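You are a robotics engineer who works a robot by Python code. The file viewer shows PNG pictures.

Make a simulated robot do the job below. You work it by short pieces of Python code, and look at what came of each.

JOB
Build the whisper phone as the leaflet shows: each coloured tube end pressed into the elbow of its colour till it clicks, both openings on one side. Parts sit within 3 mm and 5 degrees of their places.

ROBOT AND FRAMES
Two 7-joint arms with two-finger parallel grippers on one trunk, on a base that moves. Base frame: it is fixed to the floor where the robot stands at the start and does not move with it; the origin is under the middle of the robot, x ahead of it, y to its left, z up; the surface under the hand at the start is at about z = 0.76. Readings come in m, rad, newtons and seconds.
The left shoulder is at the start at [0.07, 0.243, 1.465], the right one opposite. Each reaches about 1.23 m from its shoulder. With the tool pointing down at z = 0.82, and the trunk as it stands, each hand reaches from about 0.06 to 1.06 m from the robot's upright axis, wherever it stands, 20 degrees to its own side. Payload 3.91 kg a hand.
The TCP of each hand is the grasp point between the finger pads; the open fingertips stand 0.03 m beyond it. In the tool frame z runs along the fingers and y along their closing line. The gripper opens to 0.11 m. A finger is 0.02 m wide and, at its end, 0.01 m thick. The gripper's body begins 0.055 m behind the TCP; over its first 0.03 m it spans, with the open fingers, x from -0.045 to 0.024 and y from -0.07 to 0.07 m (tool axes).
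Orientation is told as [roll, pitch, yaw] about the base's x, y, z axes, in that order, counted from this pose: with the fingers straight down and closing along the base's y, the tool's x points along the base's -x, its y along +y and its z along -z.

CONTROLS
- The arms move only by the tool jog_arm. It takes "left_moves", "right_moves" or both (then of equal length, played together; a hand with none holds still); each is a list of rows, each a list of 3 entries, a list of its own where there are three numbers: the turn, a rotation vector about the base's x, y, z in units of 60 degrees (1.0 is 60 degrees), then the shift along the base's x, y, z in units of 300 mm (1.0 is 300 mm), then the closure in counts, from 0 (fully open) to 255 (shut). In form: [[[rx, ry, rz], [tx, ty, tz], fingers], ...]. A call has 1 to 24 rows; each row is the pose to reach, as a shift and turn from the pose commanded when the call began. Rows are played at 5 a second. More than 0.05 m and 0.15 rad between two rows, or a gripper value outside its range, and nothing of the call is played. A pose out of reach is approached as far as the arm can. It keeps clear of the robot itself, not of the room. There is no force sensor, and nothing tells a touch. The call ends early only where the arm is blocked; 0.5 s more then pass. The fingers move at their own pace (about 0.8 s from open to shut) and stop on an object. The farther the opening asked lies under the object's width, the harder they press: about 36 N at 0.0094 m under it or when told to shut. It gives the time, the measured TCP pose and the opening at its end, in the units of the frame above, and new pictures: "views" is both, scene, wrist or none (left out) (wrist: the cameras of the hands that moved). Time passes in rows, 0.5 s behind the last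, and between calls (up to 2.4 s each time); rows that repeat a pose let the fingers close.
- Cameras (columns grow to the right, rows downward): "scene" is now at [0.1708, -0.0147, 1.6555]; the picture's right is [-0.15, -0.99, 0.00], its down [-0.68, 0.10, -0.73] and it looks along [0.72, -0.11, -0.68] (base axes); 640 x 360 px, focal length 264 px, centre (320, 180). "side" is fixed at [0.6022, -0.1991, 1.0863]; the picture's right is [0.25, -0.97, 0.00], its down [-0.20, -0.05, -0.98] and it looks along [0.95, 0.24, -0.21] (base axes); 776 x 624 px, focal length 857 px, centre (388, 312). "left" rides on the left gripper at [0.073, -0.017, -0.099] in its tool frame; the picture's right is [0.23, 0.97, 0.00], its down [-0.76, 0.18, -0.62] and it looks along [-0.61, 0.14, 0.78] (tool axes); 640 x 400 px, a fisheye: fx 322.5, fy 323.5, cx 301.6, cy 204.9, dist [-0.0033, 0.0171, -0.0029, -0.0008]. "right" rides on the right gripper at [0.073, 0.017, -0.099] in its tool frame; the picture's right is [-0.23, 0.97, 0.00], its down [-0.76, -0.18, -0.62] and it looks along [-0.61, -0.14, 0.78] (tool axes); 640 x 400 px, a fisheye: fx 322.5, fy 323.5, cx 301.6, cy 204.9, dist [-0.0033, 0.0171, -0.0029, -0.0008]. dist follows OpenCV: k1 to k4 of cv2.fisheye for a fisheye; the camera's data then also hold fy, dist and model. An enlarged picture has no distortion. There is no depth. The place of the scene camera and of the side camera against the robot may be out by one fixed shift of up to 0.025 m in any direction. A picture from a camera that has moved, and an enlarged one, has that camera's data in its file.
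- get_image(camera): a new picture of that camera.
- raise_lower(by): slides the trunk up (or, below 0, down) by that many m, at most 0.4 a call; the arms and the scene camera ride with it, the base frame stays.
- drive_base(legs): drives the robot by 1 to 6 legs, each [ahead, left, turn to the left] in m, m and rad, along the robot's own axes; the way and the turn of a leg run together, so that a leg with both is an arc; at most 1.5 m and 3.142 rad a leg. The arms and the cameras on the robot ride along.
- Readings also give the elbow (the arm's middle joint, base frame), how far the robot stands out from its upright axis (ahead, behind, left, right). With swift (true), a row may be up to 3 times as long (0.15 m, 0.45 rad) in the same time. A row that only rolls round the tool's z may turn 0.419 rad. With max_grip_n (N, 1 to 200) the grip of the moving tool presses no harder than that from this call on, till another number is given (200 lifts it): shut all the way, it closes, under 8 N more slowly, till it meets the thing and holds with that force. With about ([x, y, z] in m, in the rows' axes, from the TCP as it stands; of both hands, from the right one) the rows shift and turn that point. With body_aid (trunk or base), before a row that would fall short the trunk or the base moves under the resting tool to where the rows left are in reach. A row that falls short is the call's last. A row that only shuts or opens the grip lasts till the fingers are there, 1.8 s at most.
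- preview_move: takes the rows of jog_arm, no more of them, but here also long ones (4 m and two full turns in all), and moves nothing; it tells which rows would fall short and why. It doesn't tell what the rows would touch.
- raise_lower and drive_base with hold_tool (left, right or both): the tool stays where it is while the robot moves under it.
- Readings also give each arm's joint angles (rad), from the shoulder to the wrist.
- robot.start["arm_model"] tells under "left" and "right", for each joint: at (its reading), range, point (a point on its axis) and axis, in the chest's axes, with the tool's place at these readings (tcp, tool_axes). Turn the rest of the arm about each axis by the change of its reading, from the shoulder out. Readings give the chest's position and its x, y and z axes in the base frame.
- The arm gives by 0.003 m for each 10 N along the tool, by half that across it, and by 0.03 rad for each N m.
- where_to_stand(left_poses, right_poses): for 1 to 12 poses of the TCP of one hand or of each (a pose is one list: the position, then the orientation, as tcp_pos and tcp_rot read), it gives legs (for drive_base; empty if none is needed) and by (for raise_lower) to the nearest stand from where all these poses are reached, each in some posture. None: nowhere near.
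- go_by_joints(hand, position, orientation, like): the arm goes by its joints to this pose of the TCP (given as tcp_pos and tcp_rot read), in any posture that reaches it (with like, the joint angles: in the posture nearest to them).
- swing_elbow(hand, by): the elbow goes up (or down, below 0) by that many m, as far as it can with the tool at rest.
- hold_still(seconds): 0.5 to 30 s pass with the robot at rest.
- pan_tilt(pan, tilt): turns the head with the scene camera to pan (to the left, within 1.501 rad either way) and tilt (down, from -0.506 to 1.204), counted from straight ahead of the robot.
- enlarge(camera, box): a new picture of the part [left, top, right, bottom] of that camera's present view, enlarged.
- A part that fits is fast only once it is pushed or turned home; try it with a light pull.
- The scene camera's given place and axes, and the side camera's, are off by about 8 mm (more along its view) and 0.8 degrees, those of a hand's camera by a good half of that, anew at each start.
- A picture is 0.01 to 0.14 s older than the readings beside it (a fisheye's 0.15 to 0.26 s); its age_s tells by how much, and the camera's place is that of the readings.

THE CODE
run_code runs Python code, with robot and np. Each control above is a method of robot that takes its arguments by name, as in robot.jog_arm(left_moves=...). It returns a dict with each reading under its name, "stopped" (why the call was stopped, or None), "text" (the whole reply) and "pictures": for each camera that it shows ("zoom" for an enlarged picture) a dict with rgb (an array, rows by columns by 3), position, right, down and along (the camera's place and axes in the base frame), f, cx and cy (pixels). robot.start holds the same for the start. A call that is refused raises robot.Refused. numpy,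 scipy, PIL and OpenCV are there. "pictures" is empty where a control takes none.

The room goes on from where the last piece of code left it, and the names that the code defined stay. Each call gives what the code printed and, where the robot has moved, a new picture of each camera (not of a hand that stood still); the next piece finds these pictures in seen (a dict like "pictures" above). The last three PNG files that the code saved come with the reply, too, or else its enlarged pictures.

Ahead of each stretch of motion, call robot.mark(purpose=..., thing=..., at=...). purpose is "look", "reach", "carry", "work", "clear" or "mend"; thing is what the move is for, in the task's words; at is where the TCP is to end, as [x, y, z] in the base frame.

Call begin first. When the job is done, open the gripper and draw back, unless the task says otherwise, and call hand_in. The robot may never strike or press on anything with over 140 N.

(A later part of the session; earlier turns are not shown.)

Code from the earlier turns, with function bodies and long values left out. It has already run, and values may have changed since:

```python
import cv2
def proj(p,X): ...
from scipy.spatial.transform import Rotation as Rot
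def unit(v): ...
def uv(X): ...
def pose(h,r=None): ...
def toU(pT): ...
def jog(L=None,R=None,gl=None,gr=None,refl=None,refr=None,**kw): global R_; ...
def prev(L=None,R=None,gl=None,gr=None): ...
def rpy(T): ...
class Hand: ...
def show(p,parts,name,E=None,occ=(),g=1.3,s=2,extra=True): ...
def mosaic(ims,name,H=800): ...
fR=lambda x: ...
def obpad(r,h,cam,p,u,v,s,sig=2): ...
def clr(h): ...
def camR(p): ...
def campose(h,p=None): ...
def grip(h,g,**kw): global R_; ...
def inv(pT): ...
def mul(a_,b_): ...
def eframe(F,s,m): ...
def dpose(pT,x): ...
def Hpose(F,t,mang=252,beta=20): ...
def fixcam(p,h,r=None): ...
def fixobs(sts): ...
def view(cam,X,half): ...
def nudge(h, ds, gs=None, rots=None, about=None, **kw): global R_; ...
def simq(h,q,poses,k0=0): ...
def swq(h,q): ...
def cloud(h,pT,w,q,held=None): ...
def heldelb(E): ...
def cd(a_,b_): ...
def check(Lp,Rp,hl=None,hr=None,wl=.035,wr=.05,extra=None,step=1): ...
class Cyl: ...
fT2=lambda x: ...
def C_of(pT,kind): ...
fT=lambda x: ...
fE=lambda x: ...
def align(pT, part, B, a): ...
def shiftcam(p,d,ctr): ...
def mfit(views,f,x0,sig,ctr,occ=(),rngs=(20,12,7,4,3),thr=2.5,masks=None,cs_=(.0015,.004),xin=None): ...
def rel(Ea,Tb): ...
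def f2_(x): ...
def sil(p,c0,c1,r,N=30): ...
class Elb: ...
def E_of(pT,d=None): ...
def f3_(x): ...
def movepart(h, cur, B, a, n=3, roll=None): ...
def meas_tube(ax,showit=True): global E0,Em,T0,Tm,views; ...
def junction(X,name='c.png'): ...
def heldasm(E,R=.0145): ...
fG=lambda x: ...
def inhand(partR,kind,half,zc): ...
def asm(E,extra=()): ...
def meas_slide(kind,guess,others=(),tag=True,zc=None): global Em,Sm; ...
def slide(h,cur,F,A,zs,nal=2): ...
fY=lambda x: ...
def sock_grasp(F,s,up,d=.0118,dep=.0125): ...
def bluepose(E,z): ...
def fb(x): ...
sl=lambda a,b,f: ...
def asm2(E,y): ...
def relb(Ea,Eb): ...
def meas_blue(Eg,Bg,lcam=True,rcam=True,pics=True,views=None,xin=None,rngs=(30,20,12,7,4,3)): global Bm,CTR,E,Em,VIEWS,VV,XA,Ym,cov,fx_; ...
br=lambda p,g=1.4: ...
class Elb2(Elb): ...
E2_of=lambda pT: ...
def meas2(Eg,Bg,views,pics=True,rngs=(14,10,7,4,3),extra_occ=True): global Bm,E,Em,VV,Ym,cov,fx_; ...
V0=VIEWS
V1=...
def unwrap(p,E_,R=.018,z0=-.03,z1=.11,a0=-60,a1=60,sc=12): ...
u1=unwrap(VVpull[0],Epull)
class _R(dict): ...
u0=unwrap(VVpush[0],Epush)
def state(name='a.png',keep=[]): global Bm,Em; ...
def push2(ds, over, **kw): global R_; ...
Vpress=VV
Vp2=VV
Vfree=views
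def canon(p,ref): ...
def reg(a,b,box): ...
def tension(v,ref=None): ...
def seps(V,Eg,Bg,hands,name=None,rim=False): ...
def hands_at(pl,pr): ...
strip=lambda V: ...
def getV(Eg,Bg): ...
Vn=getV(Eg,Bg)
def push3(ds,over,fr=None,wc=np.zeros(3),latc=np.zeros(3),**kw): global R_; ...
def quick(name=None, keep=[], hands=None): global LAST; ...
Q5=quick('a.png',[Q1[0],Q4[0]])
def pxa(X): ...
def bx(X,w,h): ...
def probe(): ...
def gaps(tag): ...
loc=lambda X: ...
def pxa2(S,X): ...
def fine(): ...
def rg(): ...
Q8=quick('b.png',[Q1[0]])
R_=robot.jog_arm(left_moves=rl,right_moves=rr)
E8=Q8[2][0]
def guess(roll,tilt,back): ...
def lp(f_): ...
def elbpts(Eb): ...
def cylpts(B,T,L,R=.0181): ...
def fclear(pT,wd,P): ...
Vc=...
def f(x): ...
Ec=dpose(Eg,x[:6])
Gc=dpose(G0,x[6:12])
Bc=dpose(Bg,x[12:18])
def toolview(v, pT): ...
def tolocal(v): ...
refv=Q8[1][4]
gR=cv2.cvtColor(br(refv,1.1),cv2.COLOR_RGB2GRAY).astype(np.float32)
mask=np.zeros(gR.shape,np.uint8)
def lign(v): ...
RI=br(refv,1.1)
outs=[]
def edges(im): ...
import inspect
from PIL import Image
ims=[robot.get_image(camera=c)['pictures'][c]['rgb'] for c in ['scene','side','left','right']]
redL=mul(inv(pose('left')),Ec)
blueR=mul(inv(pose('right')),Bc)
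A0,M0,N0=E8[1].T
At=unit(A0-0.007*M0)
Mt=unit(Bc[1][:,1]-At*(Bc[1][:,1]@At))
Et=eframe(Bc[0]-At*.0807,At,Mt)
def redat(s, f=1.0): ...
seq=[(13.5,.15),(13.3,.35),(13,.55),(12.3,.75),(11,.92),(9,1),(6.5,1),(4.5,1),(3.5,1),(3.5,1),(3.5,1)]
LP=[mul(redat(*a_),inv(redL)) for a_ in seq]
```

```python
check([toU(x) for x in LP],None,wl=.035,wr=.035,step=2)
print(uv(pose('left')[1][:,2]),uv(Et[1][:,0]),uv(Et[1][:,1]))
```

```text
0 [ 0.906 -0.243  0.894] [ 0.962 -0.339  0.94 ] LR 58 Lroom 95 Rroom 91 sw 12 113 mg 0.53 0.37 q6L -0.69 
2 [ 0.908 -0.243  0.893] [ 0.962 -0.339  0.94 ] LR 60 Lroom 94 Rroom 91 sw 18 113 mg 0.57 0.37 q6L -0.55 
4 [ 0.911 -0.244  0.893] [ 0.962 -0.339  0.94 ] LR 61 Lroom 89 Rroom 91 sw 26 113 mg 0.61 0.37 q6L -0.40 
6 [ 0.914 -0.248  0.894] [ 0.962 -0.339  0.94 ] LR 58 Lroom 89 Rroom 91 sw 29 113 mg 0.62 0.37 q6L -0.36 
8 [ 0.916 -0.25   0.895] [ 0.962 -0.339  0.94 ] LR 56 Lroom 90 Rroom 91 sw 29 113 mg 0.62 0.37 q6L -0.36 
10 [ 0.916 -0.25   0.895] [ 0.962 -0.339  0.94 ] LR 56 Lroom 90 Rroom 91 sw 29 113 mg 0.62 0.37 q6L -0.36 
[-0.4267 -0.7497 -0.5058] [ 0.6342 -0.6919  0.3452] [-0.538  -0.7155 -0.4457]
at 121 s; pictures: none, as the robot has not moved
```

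```python
robot.mark(purpose='mend',thing='red elbow back onto the red tube end',at=LP[-1][0].tolist())
jog(L=LP,max_grip_n=10)
Eg=mul(pose('left'),redL); Bg=mul(pose('right'),blueR); V=getV(Eg,Bg)
o=seps(V,Eg,Bg,[Hand('left'),Hand('right')],'fit.png')
print('red vs predicted',Eg[1].T@(o[0][0]-Eg[0])*1e3,np.degrees(Eg[1].T@Rot.from_matrix(o[0][1]@Eg[1].T).as_rotvec()))
print('blue vs predicted',Eg[1].T@(o[1][0]-Bg[0])*1e3,np.degrees(Eg[1].T@Rot.from_matrix(o[1][1]@Bg[1].T).as_rotvec()))
```

```text
left err mm [-0.7945 -1.1352 -0.852 ] deg [ 0.36  0.17 -0.32]
t 123.7 stopped None
left uvz [ 0.9149 -0.2508  0.8941] rot [-1.288, -0.358, -0.591] w 0.0349 q [0.278, 0.234, -1.272, 1.775, 0.862, -0.37, 0.648] elb [1.2895 0.3271 0.9505]
right uvz [ 0.962  -0.3394  0.9402] rot [0.491, -0.357, -0.585] w 0.0347 q [1.08, 1.381, -1.887, 2.173, 0.963, -0.405, 0.899] elb [ 0.447  -0.3826  1.3919]
n [513, 381, 458, 140, 163, 172] med px [0.34, 0.34, 0.35, 0.42, 0.39, 0.27]
cams [[-0.2, -1.1, 0.1, 0.6, 0.4, 0.4], [-0.6, -1.1, 0.2, 0.4, 0.1, -0.1], [1.7, -2.2, 0.9, -0.8, -1.2, 1.0], [-0.9, 0.4, -1.0, 0.2, -0.2, -0.9], [3.0, 0.2, 0.2, -1.8, 2.1, -0.5], [-0.5, -1.3, 0.4, 1.7, -0.8, -0.1]]
depth mm 16.55  lateral (m,n) mm [ 2.12 -1.57]  turn deg (roll,about m,about n) [ 1.7  -1.92 -0.74]
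green in red frame [-0.2531  0.6363  0.176 ] [0.5337 0.3714] sd deg [0.3709 0.3278 0.373  0.2255 0.7266 0.5138]
red vs predicted [ 1.1805 -2.0487  0.2917] [-0.756   0.339  -0.7007]
blue vs predicted [ 1.0977  1.7901 -1.3646] [ 0.86   -1.267  -0.8387]
at 124 s; pictures: scene, left, side, fit.png
```

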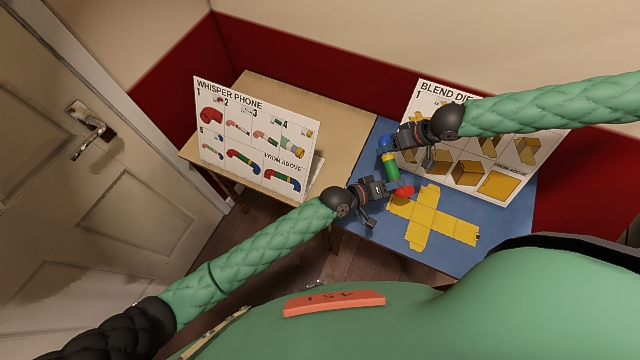

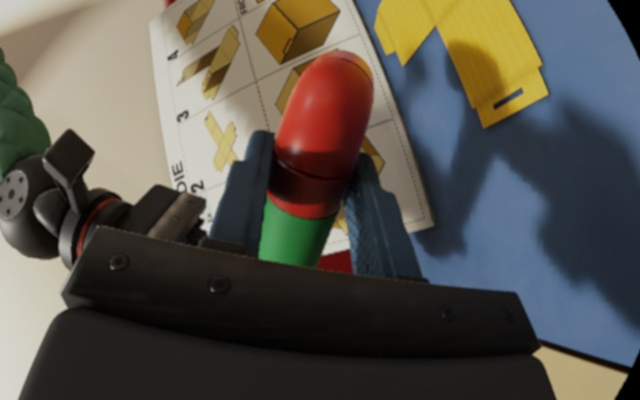

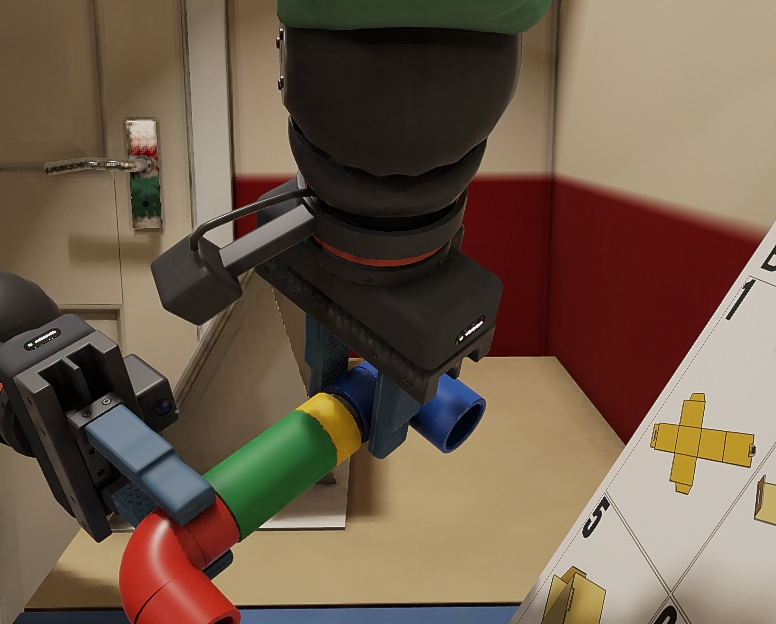

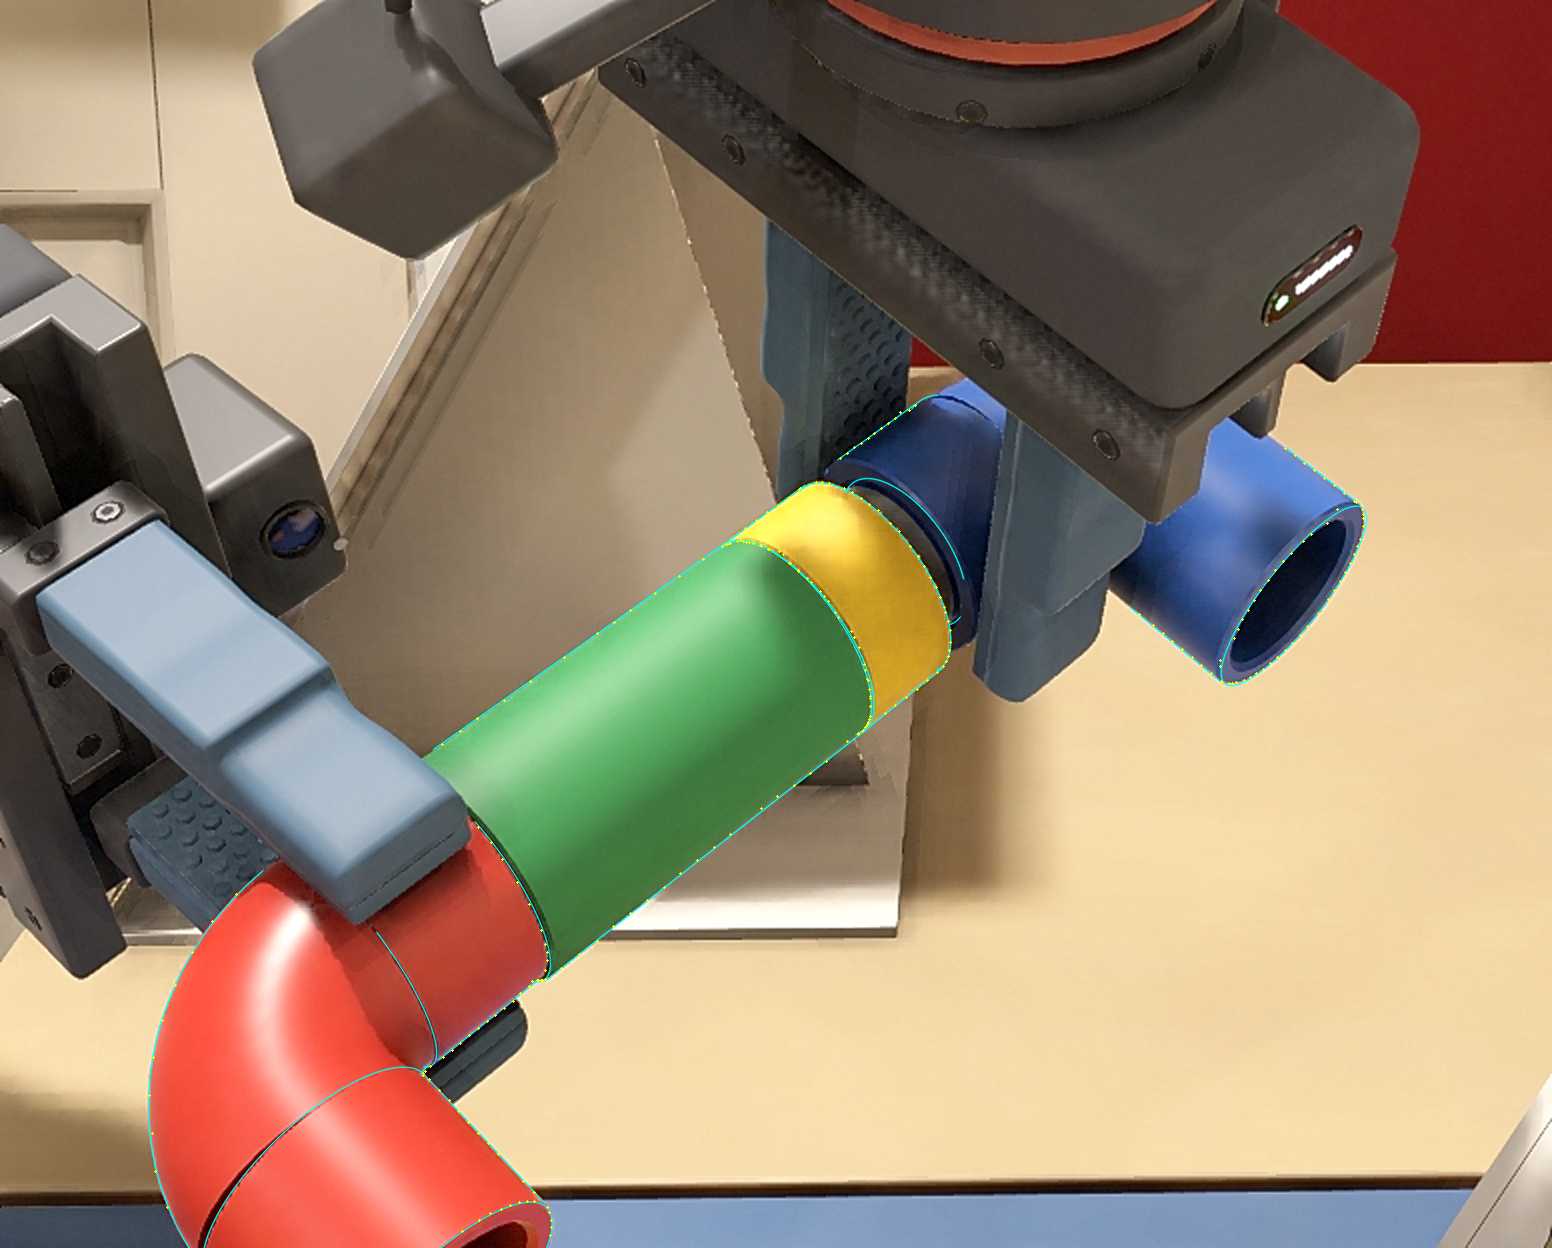

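```python
s1=robot.get_image(camera='side')['pictures']['side']['rgb']
for k,box in(('blue mouth',(415,385,495,460)),('r finger',(365,400,415,465)),('r body',(420,300,500,380)),('bg',(640,380,770,500))):
    print(k,reg(ims[1],s1,box))
r1=robot.get_image(camera='right')['pictures']['right']['rgb']
print('blue in right cam',reg(ims[3],r1,(255,170,340,245)))
l1=robot.get_image(camera='left')['pictures']['left']['rgb']
print('red in left cam',reg(ims[2],l1,(280,50,372,200)))
res=[]
for i in range(3):
    V=getV(Eg,Bg); o=seps(V,o[0],o[1],[Hand('left'),Hand('right')]); res.append(o[:3])
    print('red in Et',Et[1].T@(o[0][0]-Et[0])*1e3,np.degrees(Et[1].T@Rot.from_matrix(o[0][1]@Et[1].T).as_rotvec()),'blue',Et[1].T@(o[1][0]-Et[0])*1e3, 'green',Et[1].T@(o[2][0]-Et[0])*1e3,np.degrees(Et[1].T@o[2][1][:,0])[1:])
print('side look dir in Et',Et[1].T@unit(Et[0]-V[0]['position']),'scene',Et[1].T@unit(Et[0]-V[2]['position']))
mosaic([br(V[2]),br(V[3]),br(V[4])],'m.png',H=600)
```

```text
blue mouth (np.float64(-0.13), np.float64(-0.17), 1.0)
r finger (np.float64(0.01), np.float64(-0.59), 0.99)
r body (np.float64(-0.59), np.float64(-0.0), 0.95)
bg (np.float64(-0.01), np.float64(-0.0), 1.0)
blue in right cam (np.float64(0.01), np.float64(0.15), 1.0)
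red in left cam (np.float64(-2.42), np.float64(6.92), 0.78)
n [445, 306, 445, 152, 141, 176] med px [0.32, 0.29, 0.36, 0.31, 0.39, 0.21]
cams [[0.8, -0.8, 0.5, 1.1, 0.7, 1.9], [-0.9, -0.8, 0.7, -1.3, -1.3, -0.3], [2.5, -2.3, 1.4, -0.4, -0.9, 0.4], [-1.8, 1.6, -1.4, 0.8, 0.2, -1.5], [3.7, 0.4, 0.7, -1.4, 2.0, -0.5], [0.2, -1.2, 0.8, 1.4, -0.7, -0.1]]
depth mm 16.81  lateral (m,n) mm [ 1.88 -0.64]  turn deg (roll,about m,about n) [ 1.82 -3.   -0.89]
green in red frame [-0.2063  0.5756  0.5118] [0.5058 0.6743] sd deg [0.3772 0.3334 0.3805 0.2275 0.7188 0.5083]
red in Et [-1.8316 -0.8534  0.2308] [-0.9499  0.6488 -0.192 ] blue [82.4155  0.7219 -1.388 ] green [-2.0302 -0.2687  0.7353] [0.3196 0.0186]
n [384, 256, 402, 154, 170, 181] med px [0.29, 0.39, 0.3, 0.21, 0.33, 0.28]
cams [[0.5, -0.5, 0.4, 0.1, -0.5, 1.2], [-2.3, 0.1, 0.2, -0.1, -0.8, -0.5], [2.3, -1.9, 2.1, 0.0, 0.0, 0.3], [-0.6, 0.6, -0.5, 0.6, 0.0, -1.3], [3.1, 0.7, 0.8, -1.6, 2.1, -0.3], [0.3, -0.6, 0.5, 0.6, -1.4, 0.6]]
depth mm 17.17  lateral (m,n) mm [0.87 1.31]  turn deg (roll,about m,about n) [ 2.06 -2.83 -0.36]
green in red frame [0.4841 0.576  0.7252] [0.1903 1.1355] sd deg [0.3427 0.2641 0.3298 0.2368 0.7615 0.5441]
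red in Et [-2.2302 -0.7537 -0.2485] [-0.9575  1.0026 -0.0604] blue [81.6665  0.0384 -0.4173] green [-1.733  -0.1663  0.4584] [0.1405 0.1301]
n [373, 272, 395, 148, 167, 180] med px [0.31, 0.36, 0.28, 0.23, 0.4, 0.28]
cams [[0.4, -0.5, 0.5, 0.1, -0.5, 1.3], [-2.6, 0.4, 0.1, -0.1, -0.7, -0.6], [2.2, -1.9, 2.2, 0.0, -0.0, 0.0], [-1.0, 0.8, -0.6, 0.5, -0.0, -1.1], [3.0, 0.6, 0.8, -1.2, 1.8, -0.6], [0.2, -0.6, 0.6, 0.6, -1.1, 0.6]]
depth mm 17.68  lateral (m,n) mm [0.87 1.33]  turn deg (roll,about m,about n) [ 2.06 -2.42 -0.2 ]
green in red frame [0.5115 0.5884 0.7134] [0.2284 1.0845] sd deg [0.3363 0.2597 0.3249 0.2282 0.7032 0.5172]
red in Et [-2.3378 -0.7693 -0.3834] [-0.983   0.9318 -0.0984] blue [81.051  -0.0311 -0.4245] green [-1.8138 -0.1696  0.3114] [0.1406 0.1496]
side look dir in Et [ 0.2933 -0.4226  0.8576] scene [0.0076 0.7723 0.6352]
at 124 s; pictures: none, as the robot has not moved
```

```python
Er=res[-1][0]; Ap=Et[1][:,0]
cR=Er[0]-Ap*.018+Er[1][:,1]*.005; cB2=Bc[0]+Ap*.005+Et[1][:,1]*.012
ZR=view('side',cR,.04); ZB=view('side',cB2,.04)
print(ZR['rgb'].shape,ZB['rgb'].shape)
Image.fromarray(br(ZR,1.2)).save('zr.png'); Image.fromarray(br(ZB,1.2)).save('zb.png')
```

```text
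(624, 776, 3) (624, 776, 3)
at 124 s; pictures: zr.png, zb.png
```

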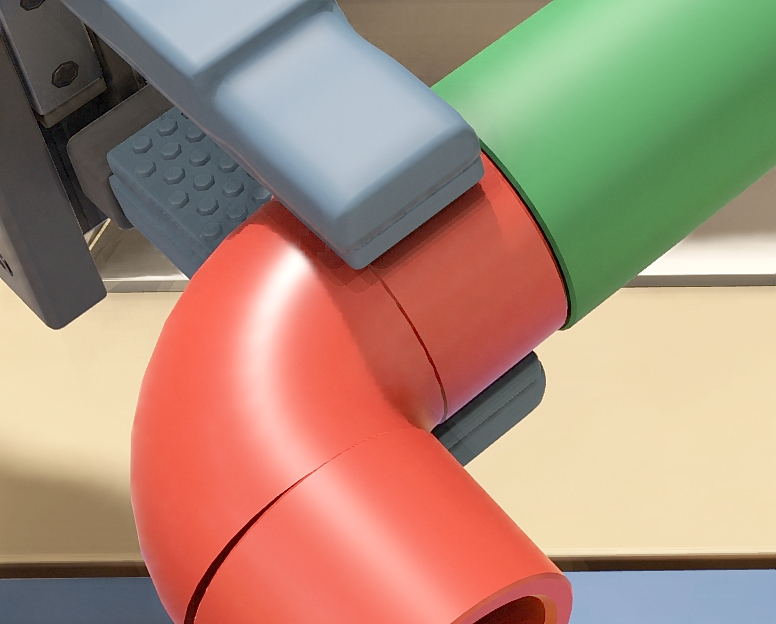

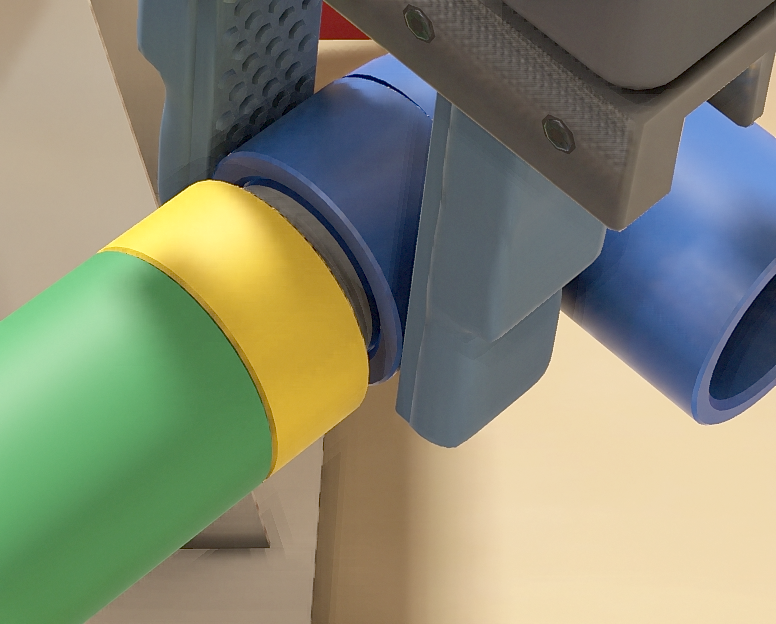

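```python
def pxA(S,X): return np.diff(proj(S,np.array([X,X+Ap*.001])),axis=0)[0]
def fine2(name=None):
    a_=canon(view('side',cR,.04),ZR); b_=canon(view('side',cB2,.04),ZB); o={}
    for k,S,im,box,X in(('red',ZR,a_,(150,400,470,590),cR),('redseam',ZR,a_,(370,280,470,440),cR),('lfinger',ZR,a_,(300,110,490,275),cR),('ring',ZB,b_,(90,235,300,500),cB2),('blue',ZB,b_,(640,260,740,440),cB2),('rfinger',ZB,b_,(420,280,570,460),cB2)):
        d=np.array(reg(S['rgb'],im,box)); u_=pxA(S,X); o[k]=(round(float(d[:2]@u_/(u_@u_)),2),round(float(d[:2]@np.array([-u_[1],u_[0]])/(u_@u_)),2),float(d[2]))
    print(o)
    im=np.hstack([br({'rgb':a_},1.2),br({'rgb':b_},1.2)])
    if name: Image.fromarray(im).save(name)
    return o,im
fine2()
def lpress(ds,fr=None,w=np.zeros(3),lat=np.zeros(3),**kw):
    # shift the left hand along the tube; w turns the red elbow about its socket centre
    global R_
    p,T=pose('left'); c=mul((p,T),redL); c=c[0]-c[1][:,0]*.010; fr=np.zeros(len(ds)) if fr is None else fr; rows=[]
    for d,f_ in zip(ds,fr):
        sh=Ap*d*1e-3+lat*f_+Rot.from_rotvec(w*f_).apply(p-c)-(p-c); rows.append([(w*f_/(np.pi/3)).tolist(),(sh/.3).tolist(),255])
    R_=robot.jog_arm(left_moves=rows,**kw); print('tcp moved',Et[1].T@(pose('left')[0]-p)*1e3,'t',R_['clock'],R_['stopped'],R_['left_width'])
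robot.mark(purpose='work',thing='press the red tube end into the red elbow till it clicks',at=(pose('left')[0]+Ap*.006).tolist())
pL0=pose('left'); pR0=pose('right')
lpress([.8,1.6,2.4,3.2,3.9,4.4,4.4,4.4],[.4,.8,1,1,1,1,1,1],w=Et[1]@np.radians([1.5,-.7,.2]),lat=Et[1]@np.array([0,.2e-3,.3e-3]))
o1,im1=fine2('f.png')
```

```text
{'red': (-0.0, -0.02, 1.0), 'redseam': (0.0, -0.01, 1.0), 'lfinger': (0.0, -0.01, 1.0), 'ring': (-0.0, -0.01, 1.0), 'blue': (-0.01, -0.02, 1.0), 'rfinger': (-0.0, -0.03, 1.0)}
tcp moved [ 3.4332 -1.4869  0.179 ] t 125.4 None 0.0349
{'red': (3.89, 0.64, 0.94), 'redseam': (3.92, -0.1, 0.94), 'lfinger': (3.92, 0.63, 0.99), 'ring': (2.99, 0.04, 0.94), 'blue': (0.67, -0.14, 1.0), 'rfinger': (0.62, -0.1, 1.0)}
at 125 s; pictures: scene, side, f.png
```

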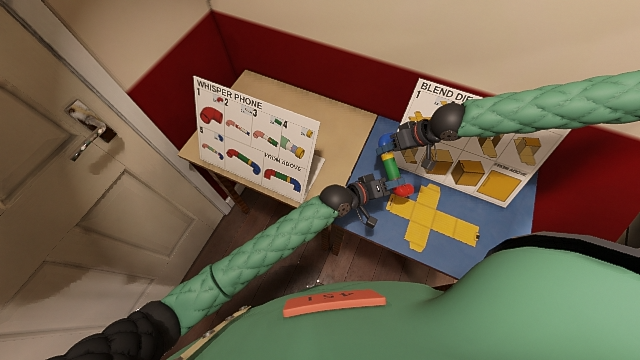

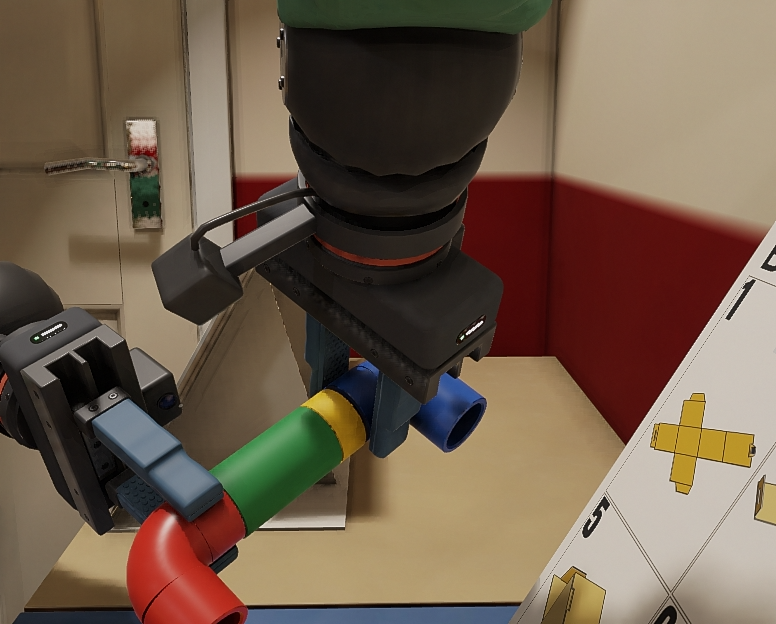

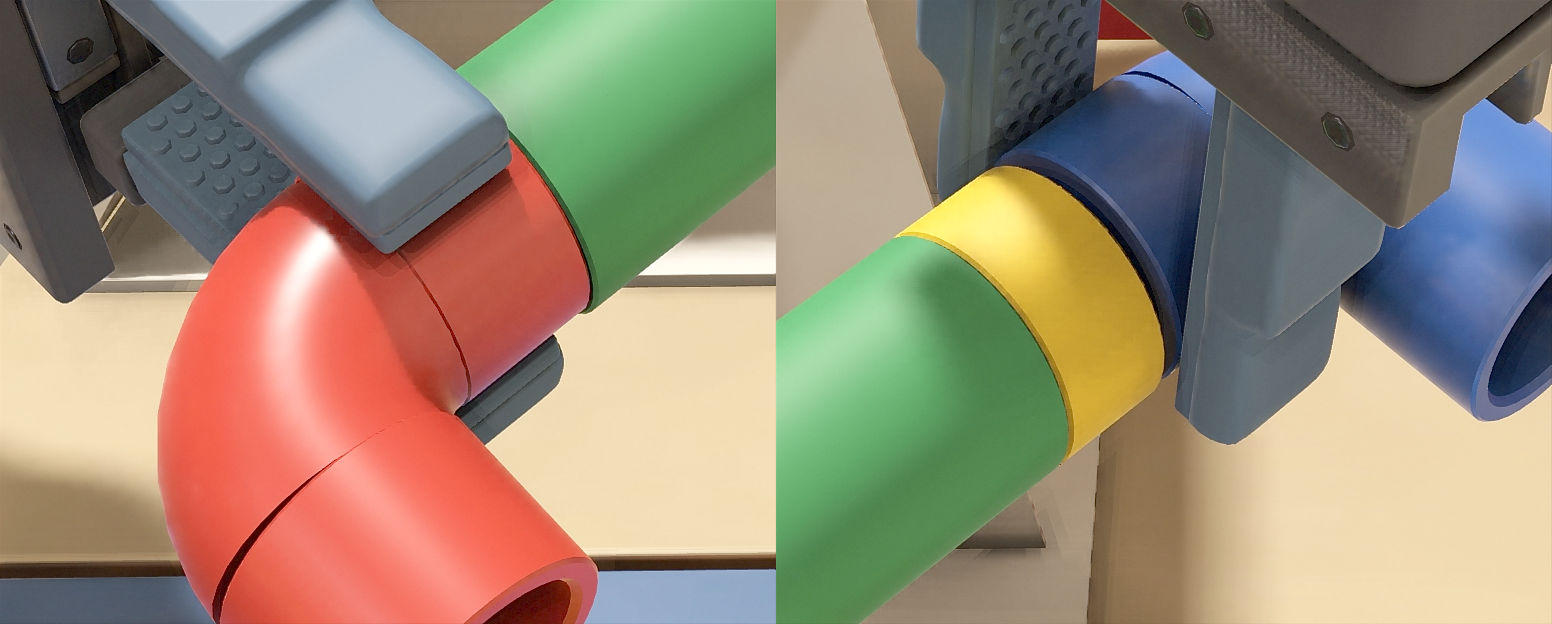

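```python
lpress([.7,1.4,2.0,2.6,2.6,2.6])
o2,im2=fine2('f.png')
print('closed',o2['ring'][0]-o2['blue'][0], 'right gives',o2['rfinger'][0], Et[1].T@(pose('right')[0]-pR0[0])*1e3,Et[1].T@(pose('left')[0]-pL0[0])*1e3)
```

```text
tcp moved [ 2.8334 -0.1592 -2.4833] t 126.7 None 0.0348
{'red': (5.74, 0.61, 0.94), 'redseam': (5.83, -0.07, 0.93), 'lfinger': (5.95, 0.75, 0.99), 'ring': (4.14, -0.06, 0.91), 'blue': (1.35, -0.29, 1.0), 'rfinger': (1.32, -0.19, 1.0)}
closed 2.7899999999999996 right gives 1.32 [ 0.8266  1.004  -0.1964] [ 6.2666 -1.6461 -2.3043]
at 127 s; pictures: scene, side, f.png
```

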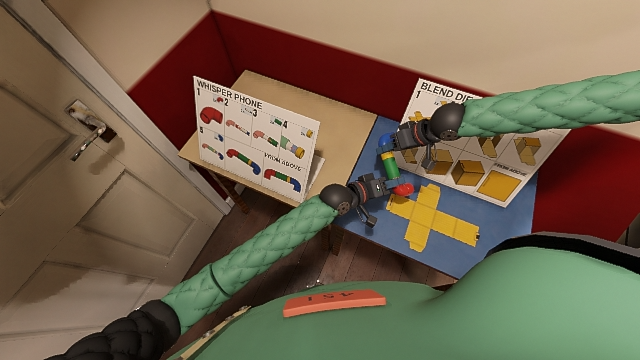

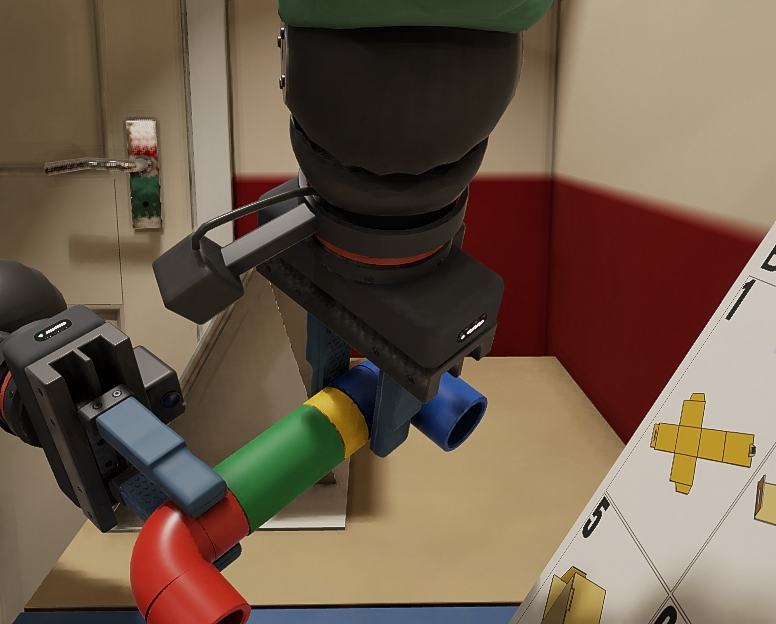

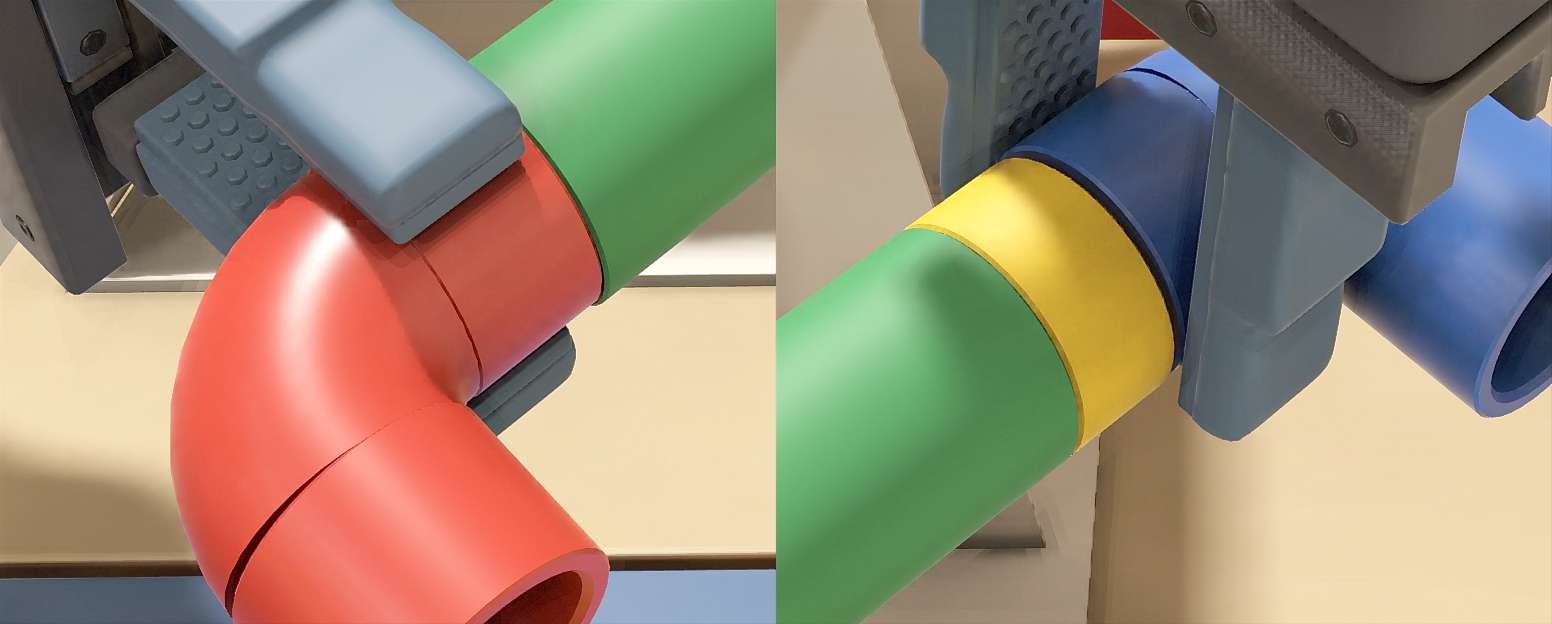

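```python
redL=mul(inv(pL0),res[-1][0])
def meas(n=2,name=None):
    Eg=mul(pose('left'),redL); Bg=mul(pose('right'),blueR); Eg=eframe(Bg[0]-Ap*.081,Ap,unit(Eg[1][:,1]-Ap*(Ap@Eg[1][:,1]))); V=getV(Eg,Bg); o=(Eg,Bg)
    for i in range(n):
        o=seps(V,o[0],o[1],[Hand('left'),Hand('right')],name if i==n-1 else None)
    print('red in Et',Et[1].T@(o[0][0]-Et[0])*1e3,np.degrees(Et[1].T@Rot.from_matrix(o[0][1]@Et[1].T).as_rotvec()),'blue',Et[1].T@(o[1][0]-Et[0])*1e3, 'green',Et[1].T@(o[2][0]-Et[0])*1e3,np.degrees(Et[1].T@o[2][1][:,0])[1:])
    return V,o
V,o=meas(2)
u2=unwrap(o[3][0],o[0])
def ruler(keep,name):
    im=np.vstack(keep).copy()
    for z in range(-30,110,5):
        X=int((z+30)*12)
        for y in range(0,len(im),240): cv2.line(im,(X,y+110),(X,y+130),(255,255,255),1)
        cv2.putText(im,str(z),(X+2,14),0,.45,(255,255,255),1)
    Image.fromarray(im).save(name)
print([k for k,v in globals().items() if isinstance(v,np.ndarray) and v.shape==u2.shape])
ruler([u2],'u.png')
```

```text
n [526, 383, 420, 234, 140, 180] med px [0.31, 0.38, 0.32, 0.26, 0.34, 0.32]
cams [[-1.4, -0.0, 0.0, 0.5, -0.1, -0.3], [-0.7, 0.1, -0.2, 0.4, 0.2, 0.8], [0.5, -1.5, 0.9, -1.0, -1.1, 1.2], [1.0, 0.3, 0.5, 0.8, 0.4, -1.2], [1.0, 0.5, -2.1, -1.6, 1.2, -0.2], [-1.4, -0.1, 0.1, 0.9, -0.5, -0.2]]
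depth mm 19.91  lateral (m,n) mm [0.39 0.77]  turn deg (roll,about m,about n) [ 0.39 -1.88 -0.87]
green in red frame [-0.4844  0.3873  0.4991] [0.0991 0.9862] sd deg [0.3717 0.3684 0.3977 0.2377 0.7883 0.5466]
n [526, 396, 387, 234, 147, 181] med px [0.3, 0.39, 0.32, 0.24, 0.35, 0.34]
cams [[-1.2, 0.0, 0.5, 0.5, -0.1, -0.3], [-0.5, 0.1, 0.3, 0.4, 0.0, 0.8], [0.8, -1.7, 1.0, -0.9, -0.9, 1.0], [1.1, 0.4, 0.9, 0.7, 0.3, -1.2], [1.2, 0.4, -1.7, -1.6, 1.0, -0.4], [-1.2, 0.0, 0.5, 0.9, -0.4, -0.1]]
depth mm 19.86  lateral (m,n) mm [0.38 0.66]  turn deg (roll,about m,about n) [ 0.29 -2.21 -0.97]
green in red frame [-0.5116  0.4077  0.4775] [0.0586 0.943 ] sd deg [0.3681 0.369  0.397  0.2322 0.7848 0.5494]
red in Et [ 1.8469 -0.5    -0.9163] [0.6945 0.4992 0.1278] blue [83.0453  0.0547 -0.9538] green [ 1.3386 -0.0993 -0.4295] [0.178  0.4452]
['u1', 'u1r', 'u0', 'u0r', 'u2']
at 127 s; pictures: u.png
```

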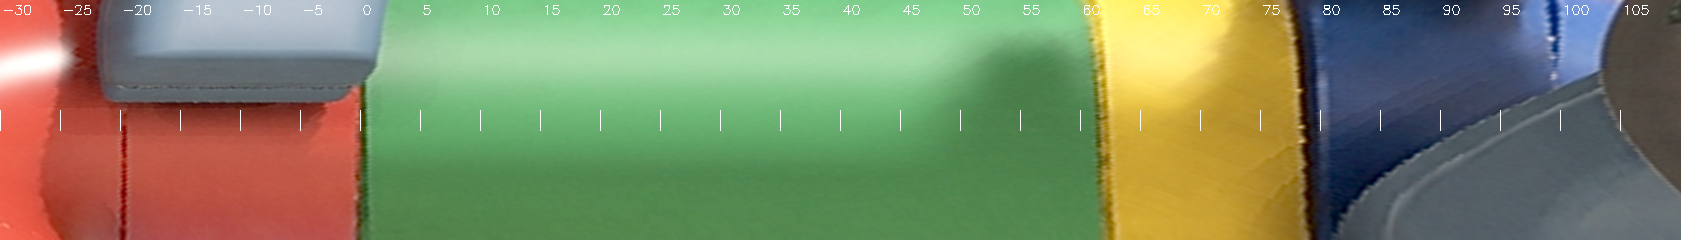

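```python
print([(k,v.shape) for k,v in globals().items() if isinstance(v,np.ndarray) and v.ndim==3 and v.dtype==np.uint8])
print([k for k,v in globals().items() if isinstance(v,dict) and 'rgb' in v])
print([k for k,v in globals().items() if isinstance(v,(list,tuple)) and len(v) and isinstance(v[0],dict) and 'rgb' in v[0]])
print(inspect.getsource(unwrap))
ruler([u2,u0,u1],'u.png')
```

```text
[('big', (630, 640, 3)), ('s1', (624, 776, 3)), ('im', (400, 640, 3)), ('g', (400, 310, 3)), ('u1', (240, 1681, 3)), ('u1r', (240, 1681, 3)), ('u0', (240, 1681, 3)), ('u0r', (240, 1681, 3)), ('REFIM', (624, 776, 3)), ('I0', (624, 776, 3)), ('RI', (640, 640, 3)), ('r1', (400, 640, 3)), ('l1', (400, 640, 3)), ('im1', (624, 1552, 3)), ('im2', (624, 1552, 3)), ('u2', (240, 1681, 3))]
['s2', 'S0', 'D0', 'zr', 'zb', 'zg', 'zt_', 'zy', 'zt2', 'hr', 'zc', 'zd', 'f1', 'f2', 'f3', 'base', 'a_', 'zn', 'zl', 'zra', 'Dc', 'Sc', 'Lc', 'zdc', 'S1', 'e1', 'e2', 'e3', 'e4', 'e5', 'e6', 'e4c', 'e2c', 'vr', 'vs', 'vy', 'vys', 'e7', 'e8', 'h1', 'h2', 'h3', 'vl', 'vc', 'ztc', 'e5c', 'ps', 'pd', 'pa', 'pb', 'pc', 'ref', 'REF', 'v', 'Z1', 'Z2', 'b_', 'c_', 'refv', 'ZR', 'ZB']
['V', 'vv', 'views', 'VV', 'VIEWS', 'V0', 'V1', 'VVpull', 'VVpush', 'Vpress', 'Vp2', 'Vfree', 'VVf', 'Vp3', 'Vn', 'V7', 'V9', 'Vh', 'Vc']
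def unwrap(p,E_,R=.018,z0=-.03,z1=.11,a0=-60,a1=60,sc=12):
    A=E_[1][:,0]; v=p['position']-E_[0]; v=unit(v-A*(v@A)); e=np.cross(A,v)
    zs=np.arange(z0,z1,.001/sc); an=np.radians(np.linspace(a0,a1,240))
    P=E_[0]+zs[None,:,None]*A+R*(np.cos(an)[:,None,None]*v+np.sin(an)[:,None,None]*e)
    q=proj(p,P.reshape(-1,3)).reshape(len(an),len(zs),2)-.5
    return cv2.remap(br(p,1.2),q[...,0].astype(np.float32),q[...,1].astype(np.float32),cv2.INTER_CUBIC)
at 127 s; pictures: u.png
```

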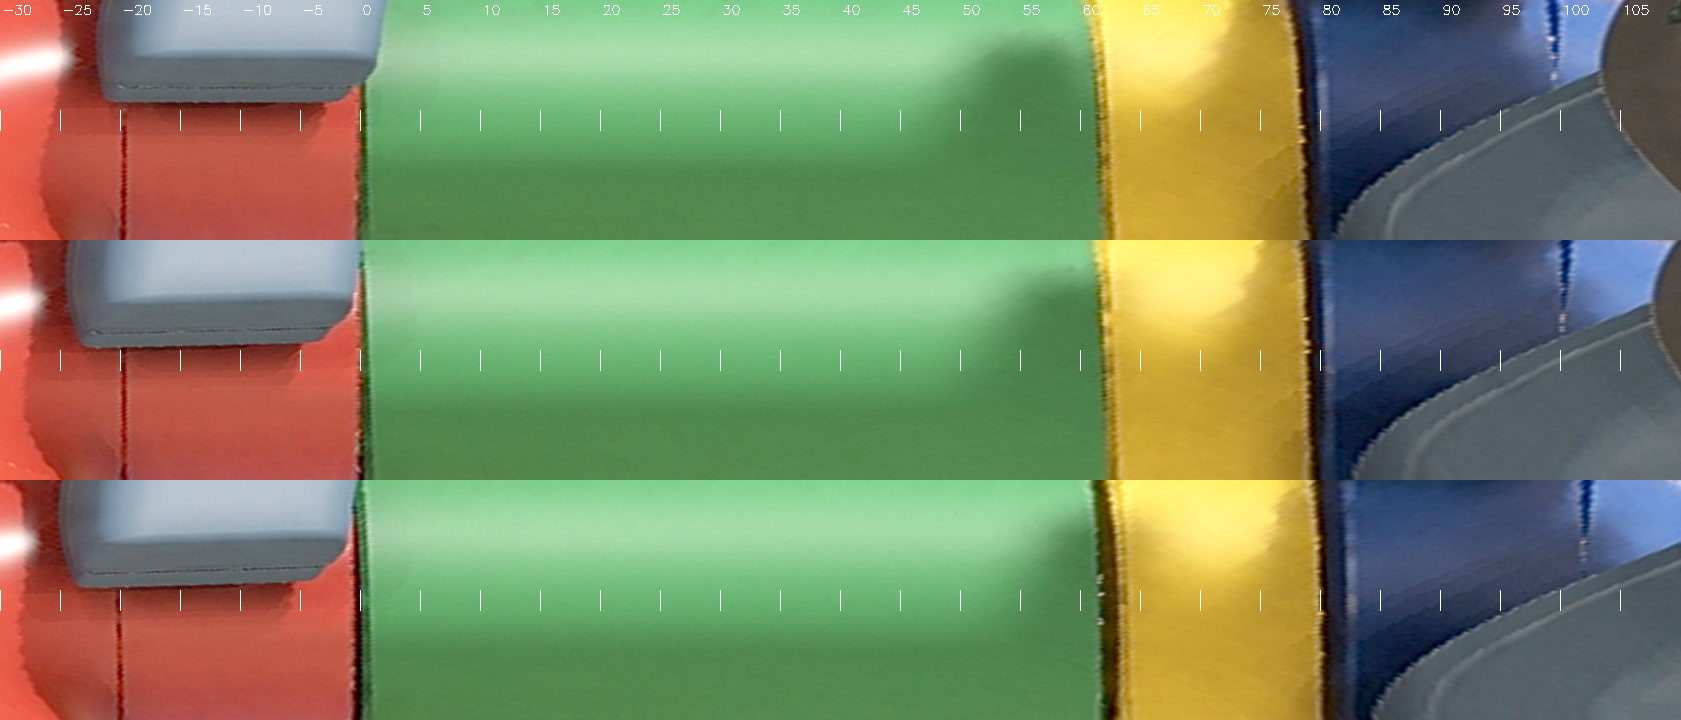

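```python
robot.mark(purpose='work',thing='light pull on the red elbow to check the click',at=(pose('left')[0]-Ap*.0045).tolist())
lpress([-.8,-1.8,-2.8,-3.7,-4.5,-4.5,-4.5],max_grip_n=1.5)
o3,im3=fine2('f.png')
print('red-blue',o2['redseam'][0]-o2['blue'][0],'->',o3['redseam'][0]-o3['blue'][0],' finger-red',o2['lfinger'][0]-o2['redseam'][0],'->',o3['lfinger'][0]-o3['redseam'][0])
```

```text
tcp moved [-3.6195 -0.654   0.4143] t 128.2 None 0.0351
{'red': (2.05, 0.72, 0.94), 'redseam': (2.43, 0.12, 0.92), 'lfinger': (2.72, 0.83, 0.99), 'ring': (1.94, 0.09, 0.96), 'blue': (-0.13, -0.04, 1.0), 'rfinger': (-0.2, -0.01, 1.0)}
red-blue 4.48 -> 2.56  finger-red 0.1200000000000001 -> 0.29000000000000004
at 128 s; pictures: scene, side, f.png
```

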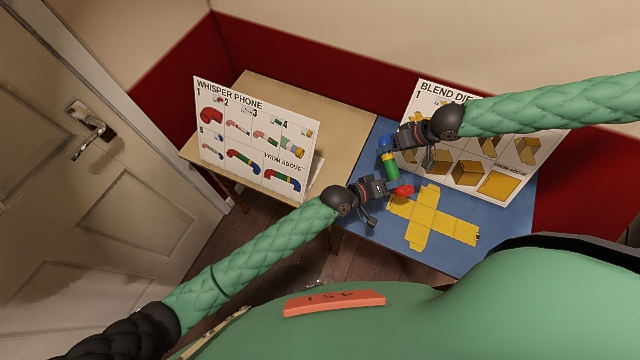

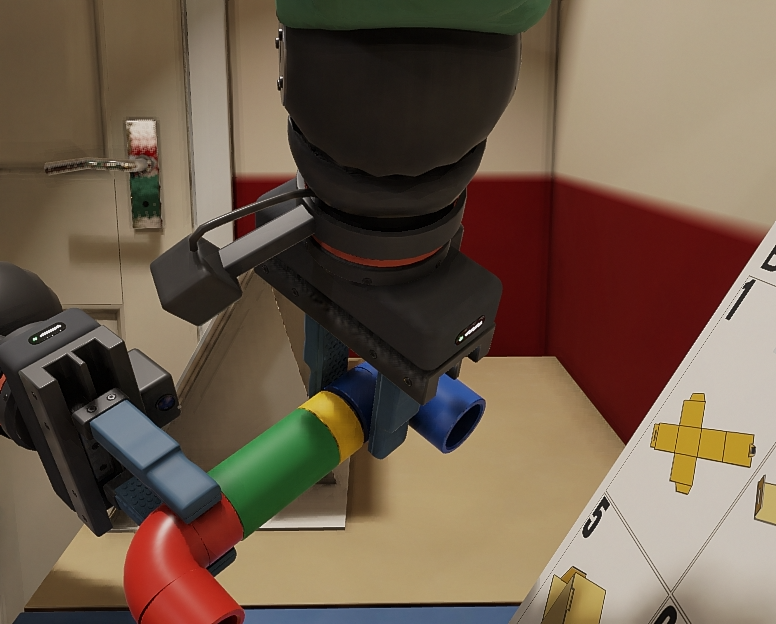

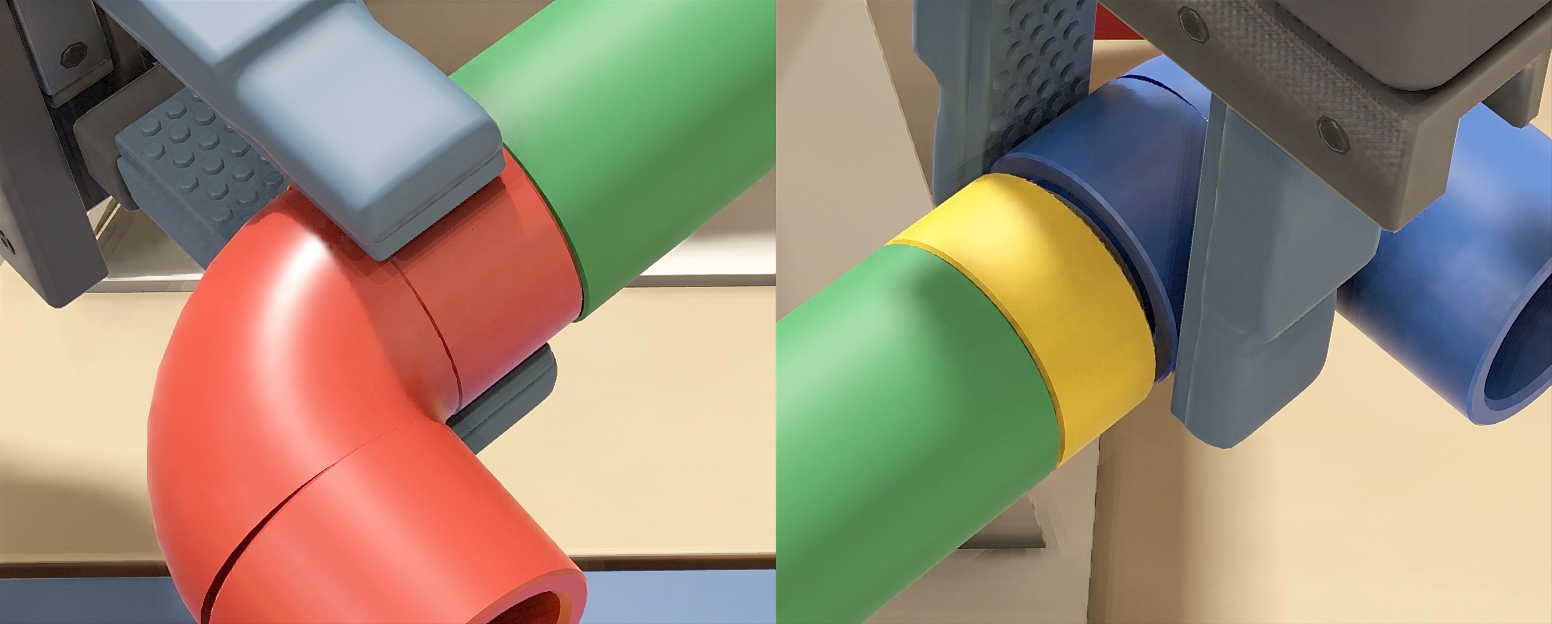

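```python
a_=view('side',Bc[0]-Ap*.001,.022); b_=view('right',Bc[0]-Ap*.001,.022); c_=view('scene',Bc[0]-Ap*.001,.03)
Image.fromarray(br(a_,1.8)).save('a.png'); Image.fromarray(br(b_,1.8)).save('b.png')
Image.fromarray(np.hstack([cv2.resize(br(ZB,1.8)[130:400,200:420],None,fx=3,fy=3,interpolation=cv2.INTER_CUBIC),cv2.resize(br({'rgb':canon(view('side',cB2,.04),ZB)},1.8)[130:400,200:420],None,fx=3,fy=3,interpolation=cv2.INTER_CUBIC)])).save('c.png')
```

```text
at 128 s; pictures: a.png, b.png, c.png
```

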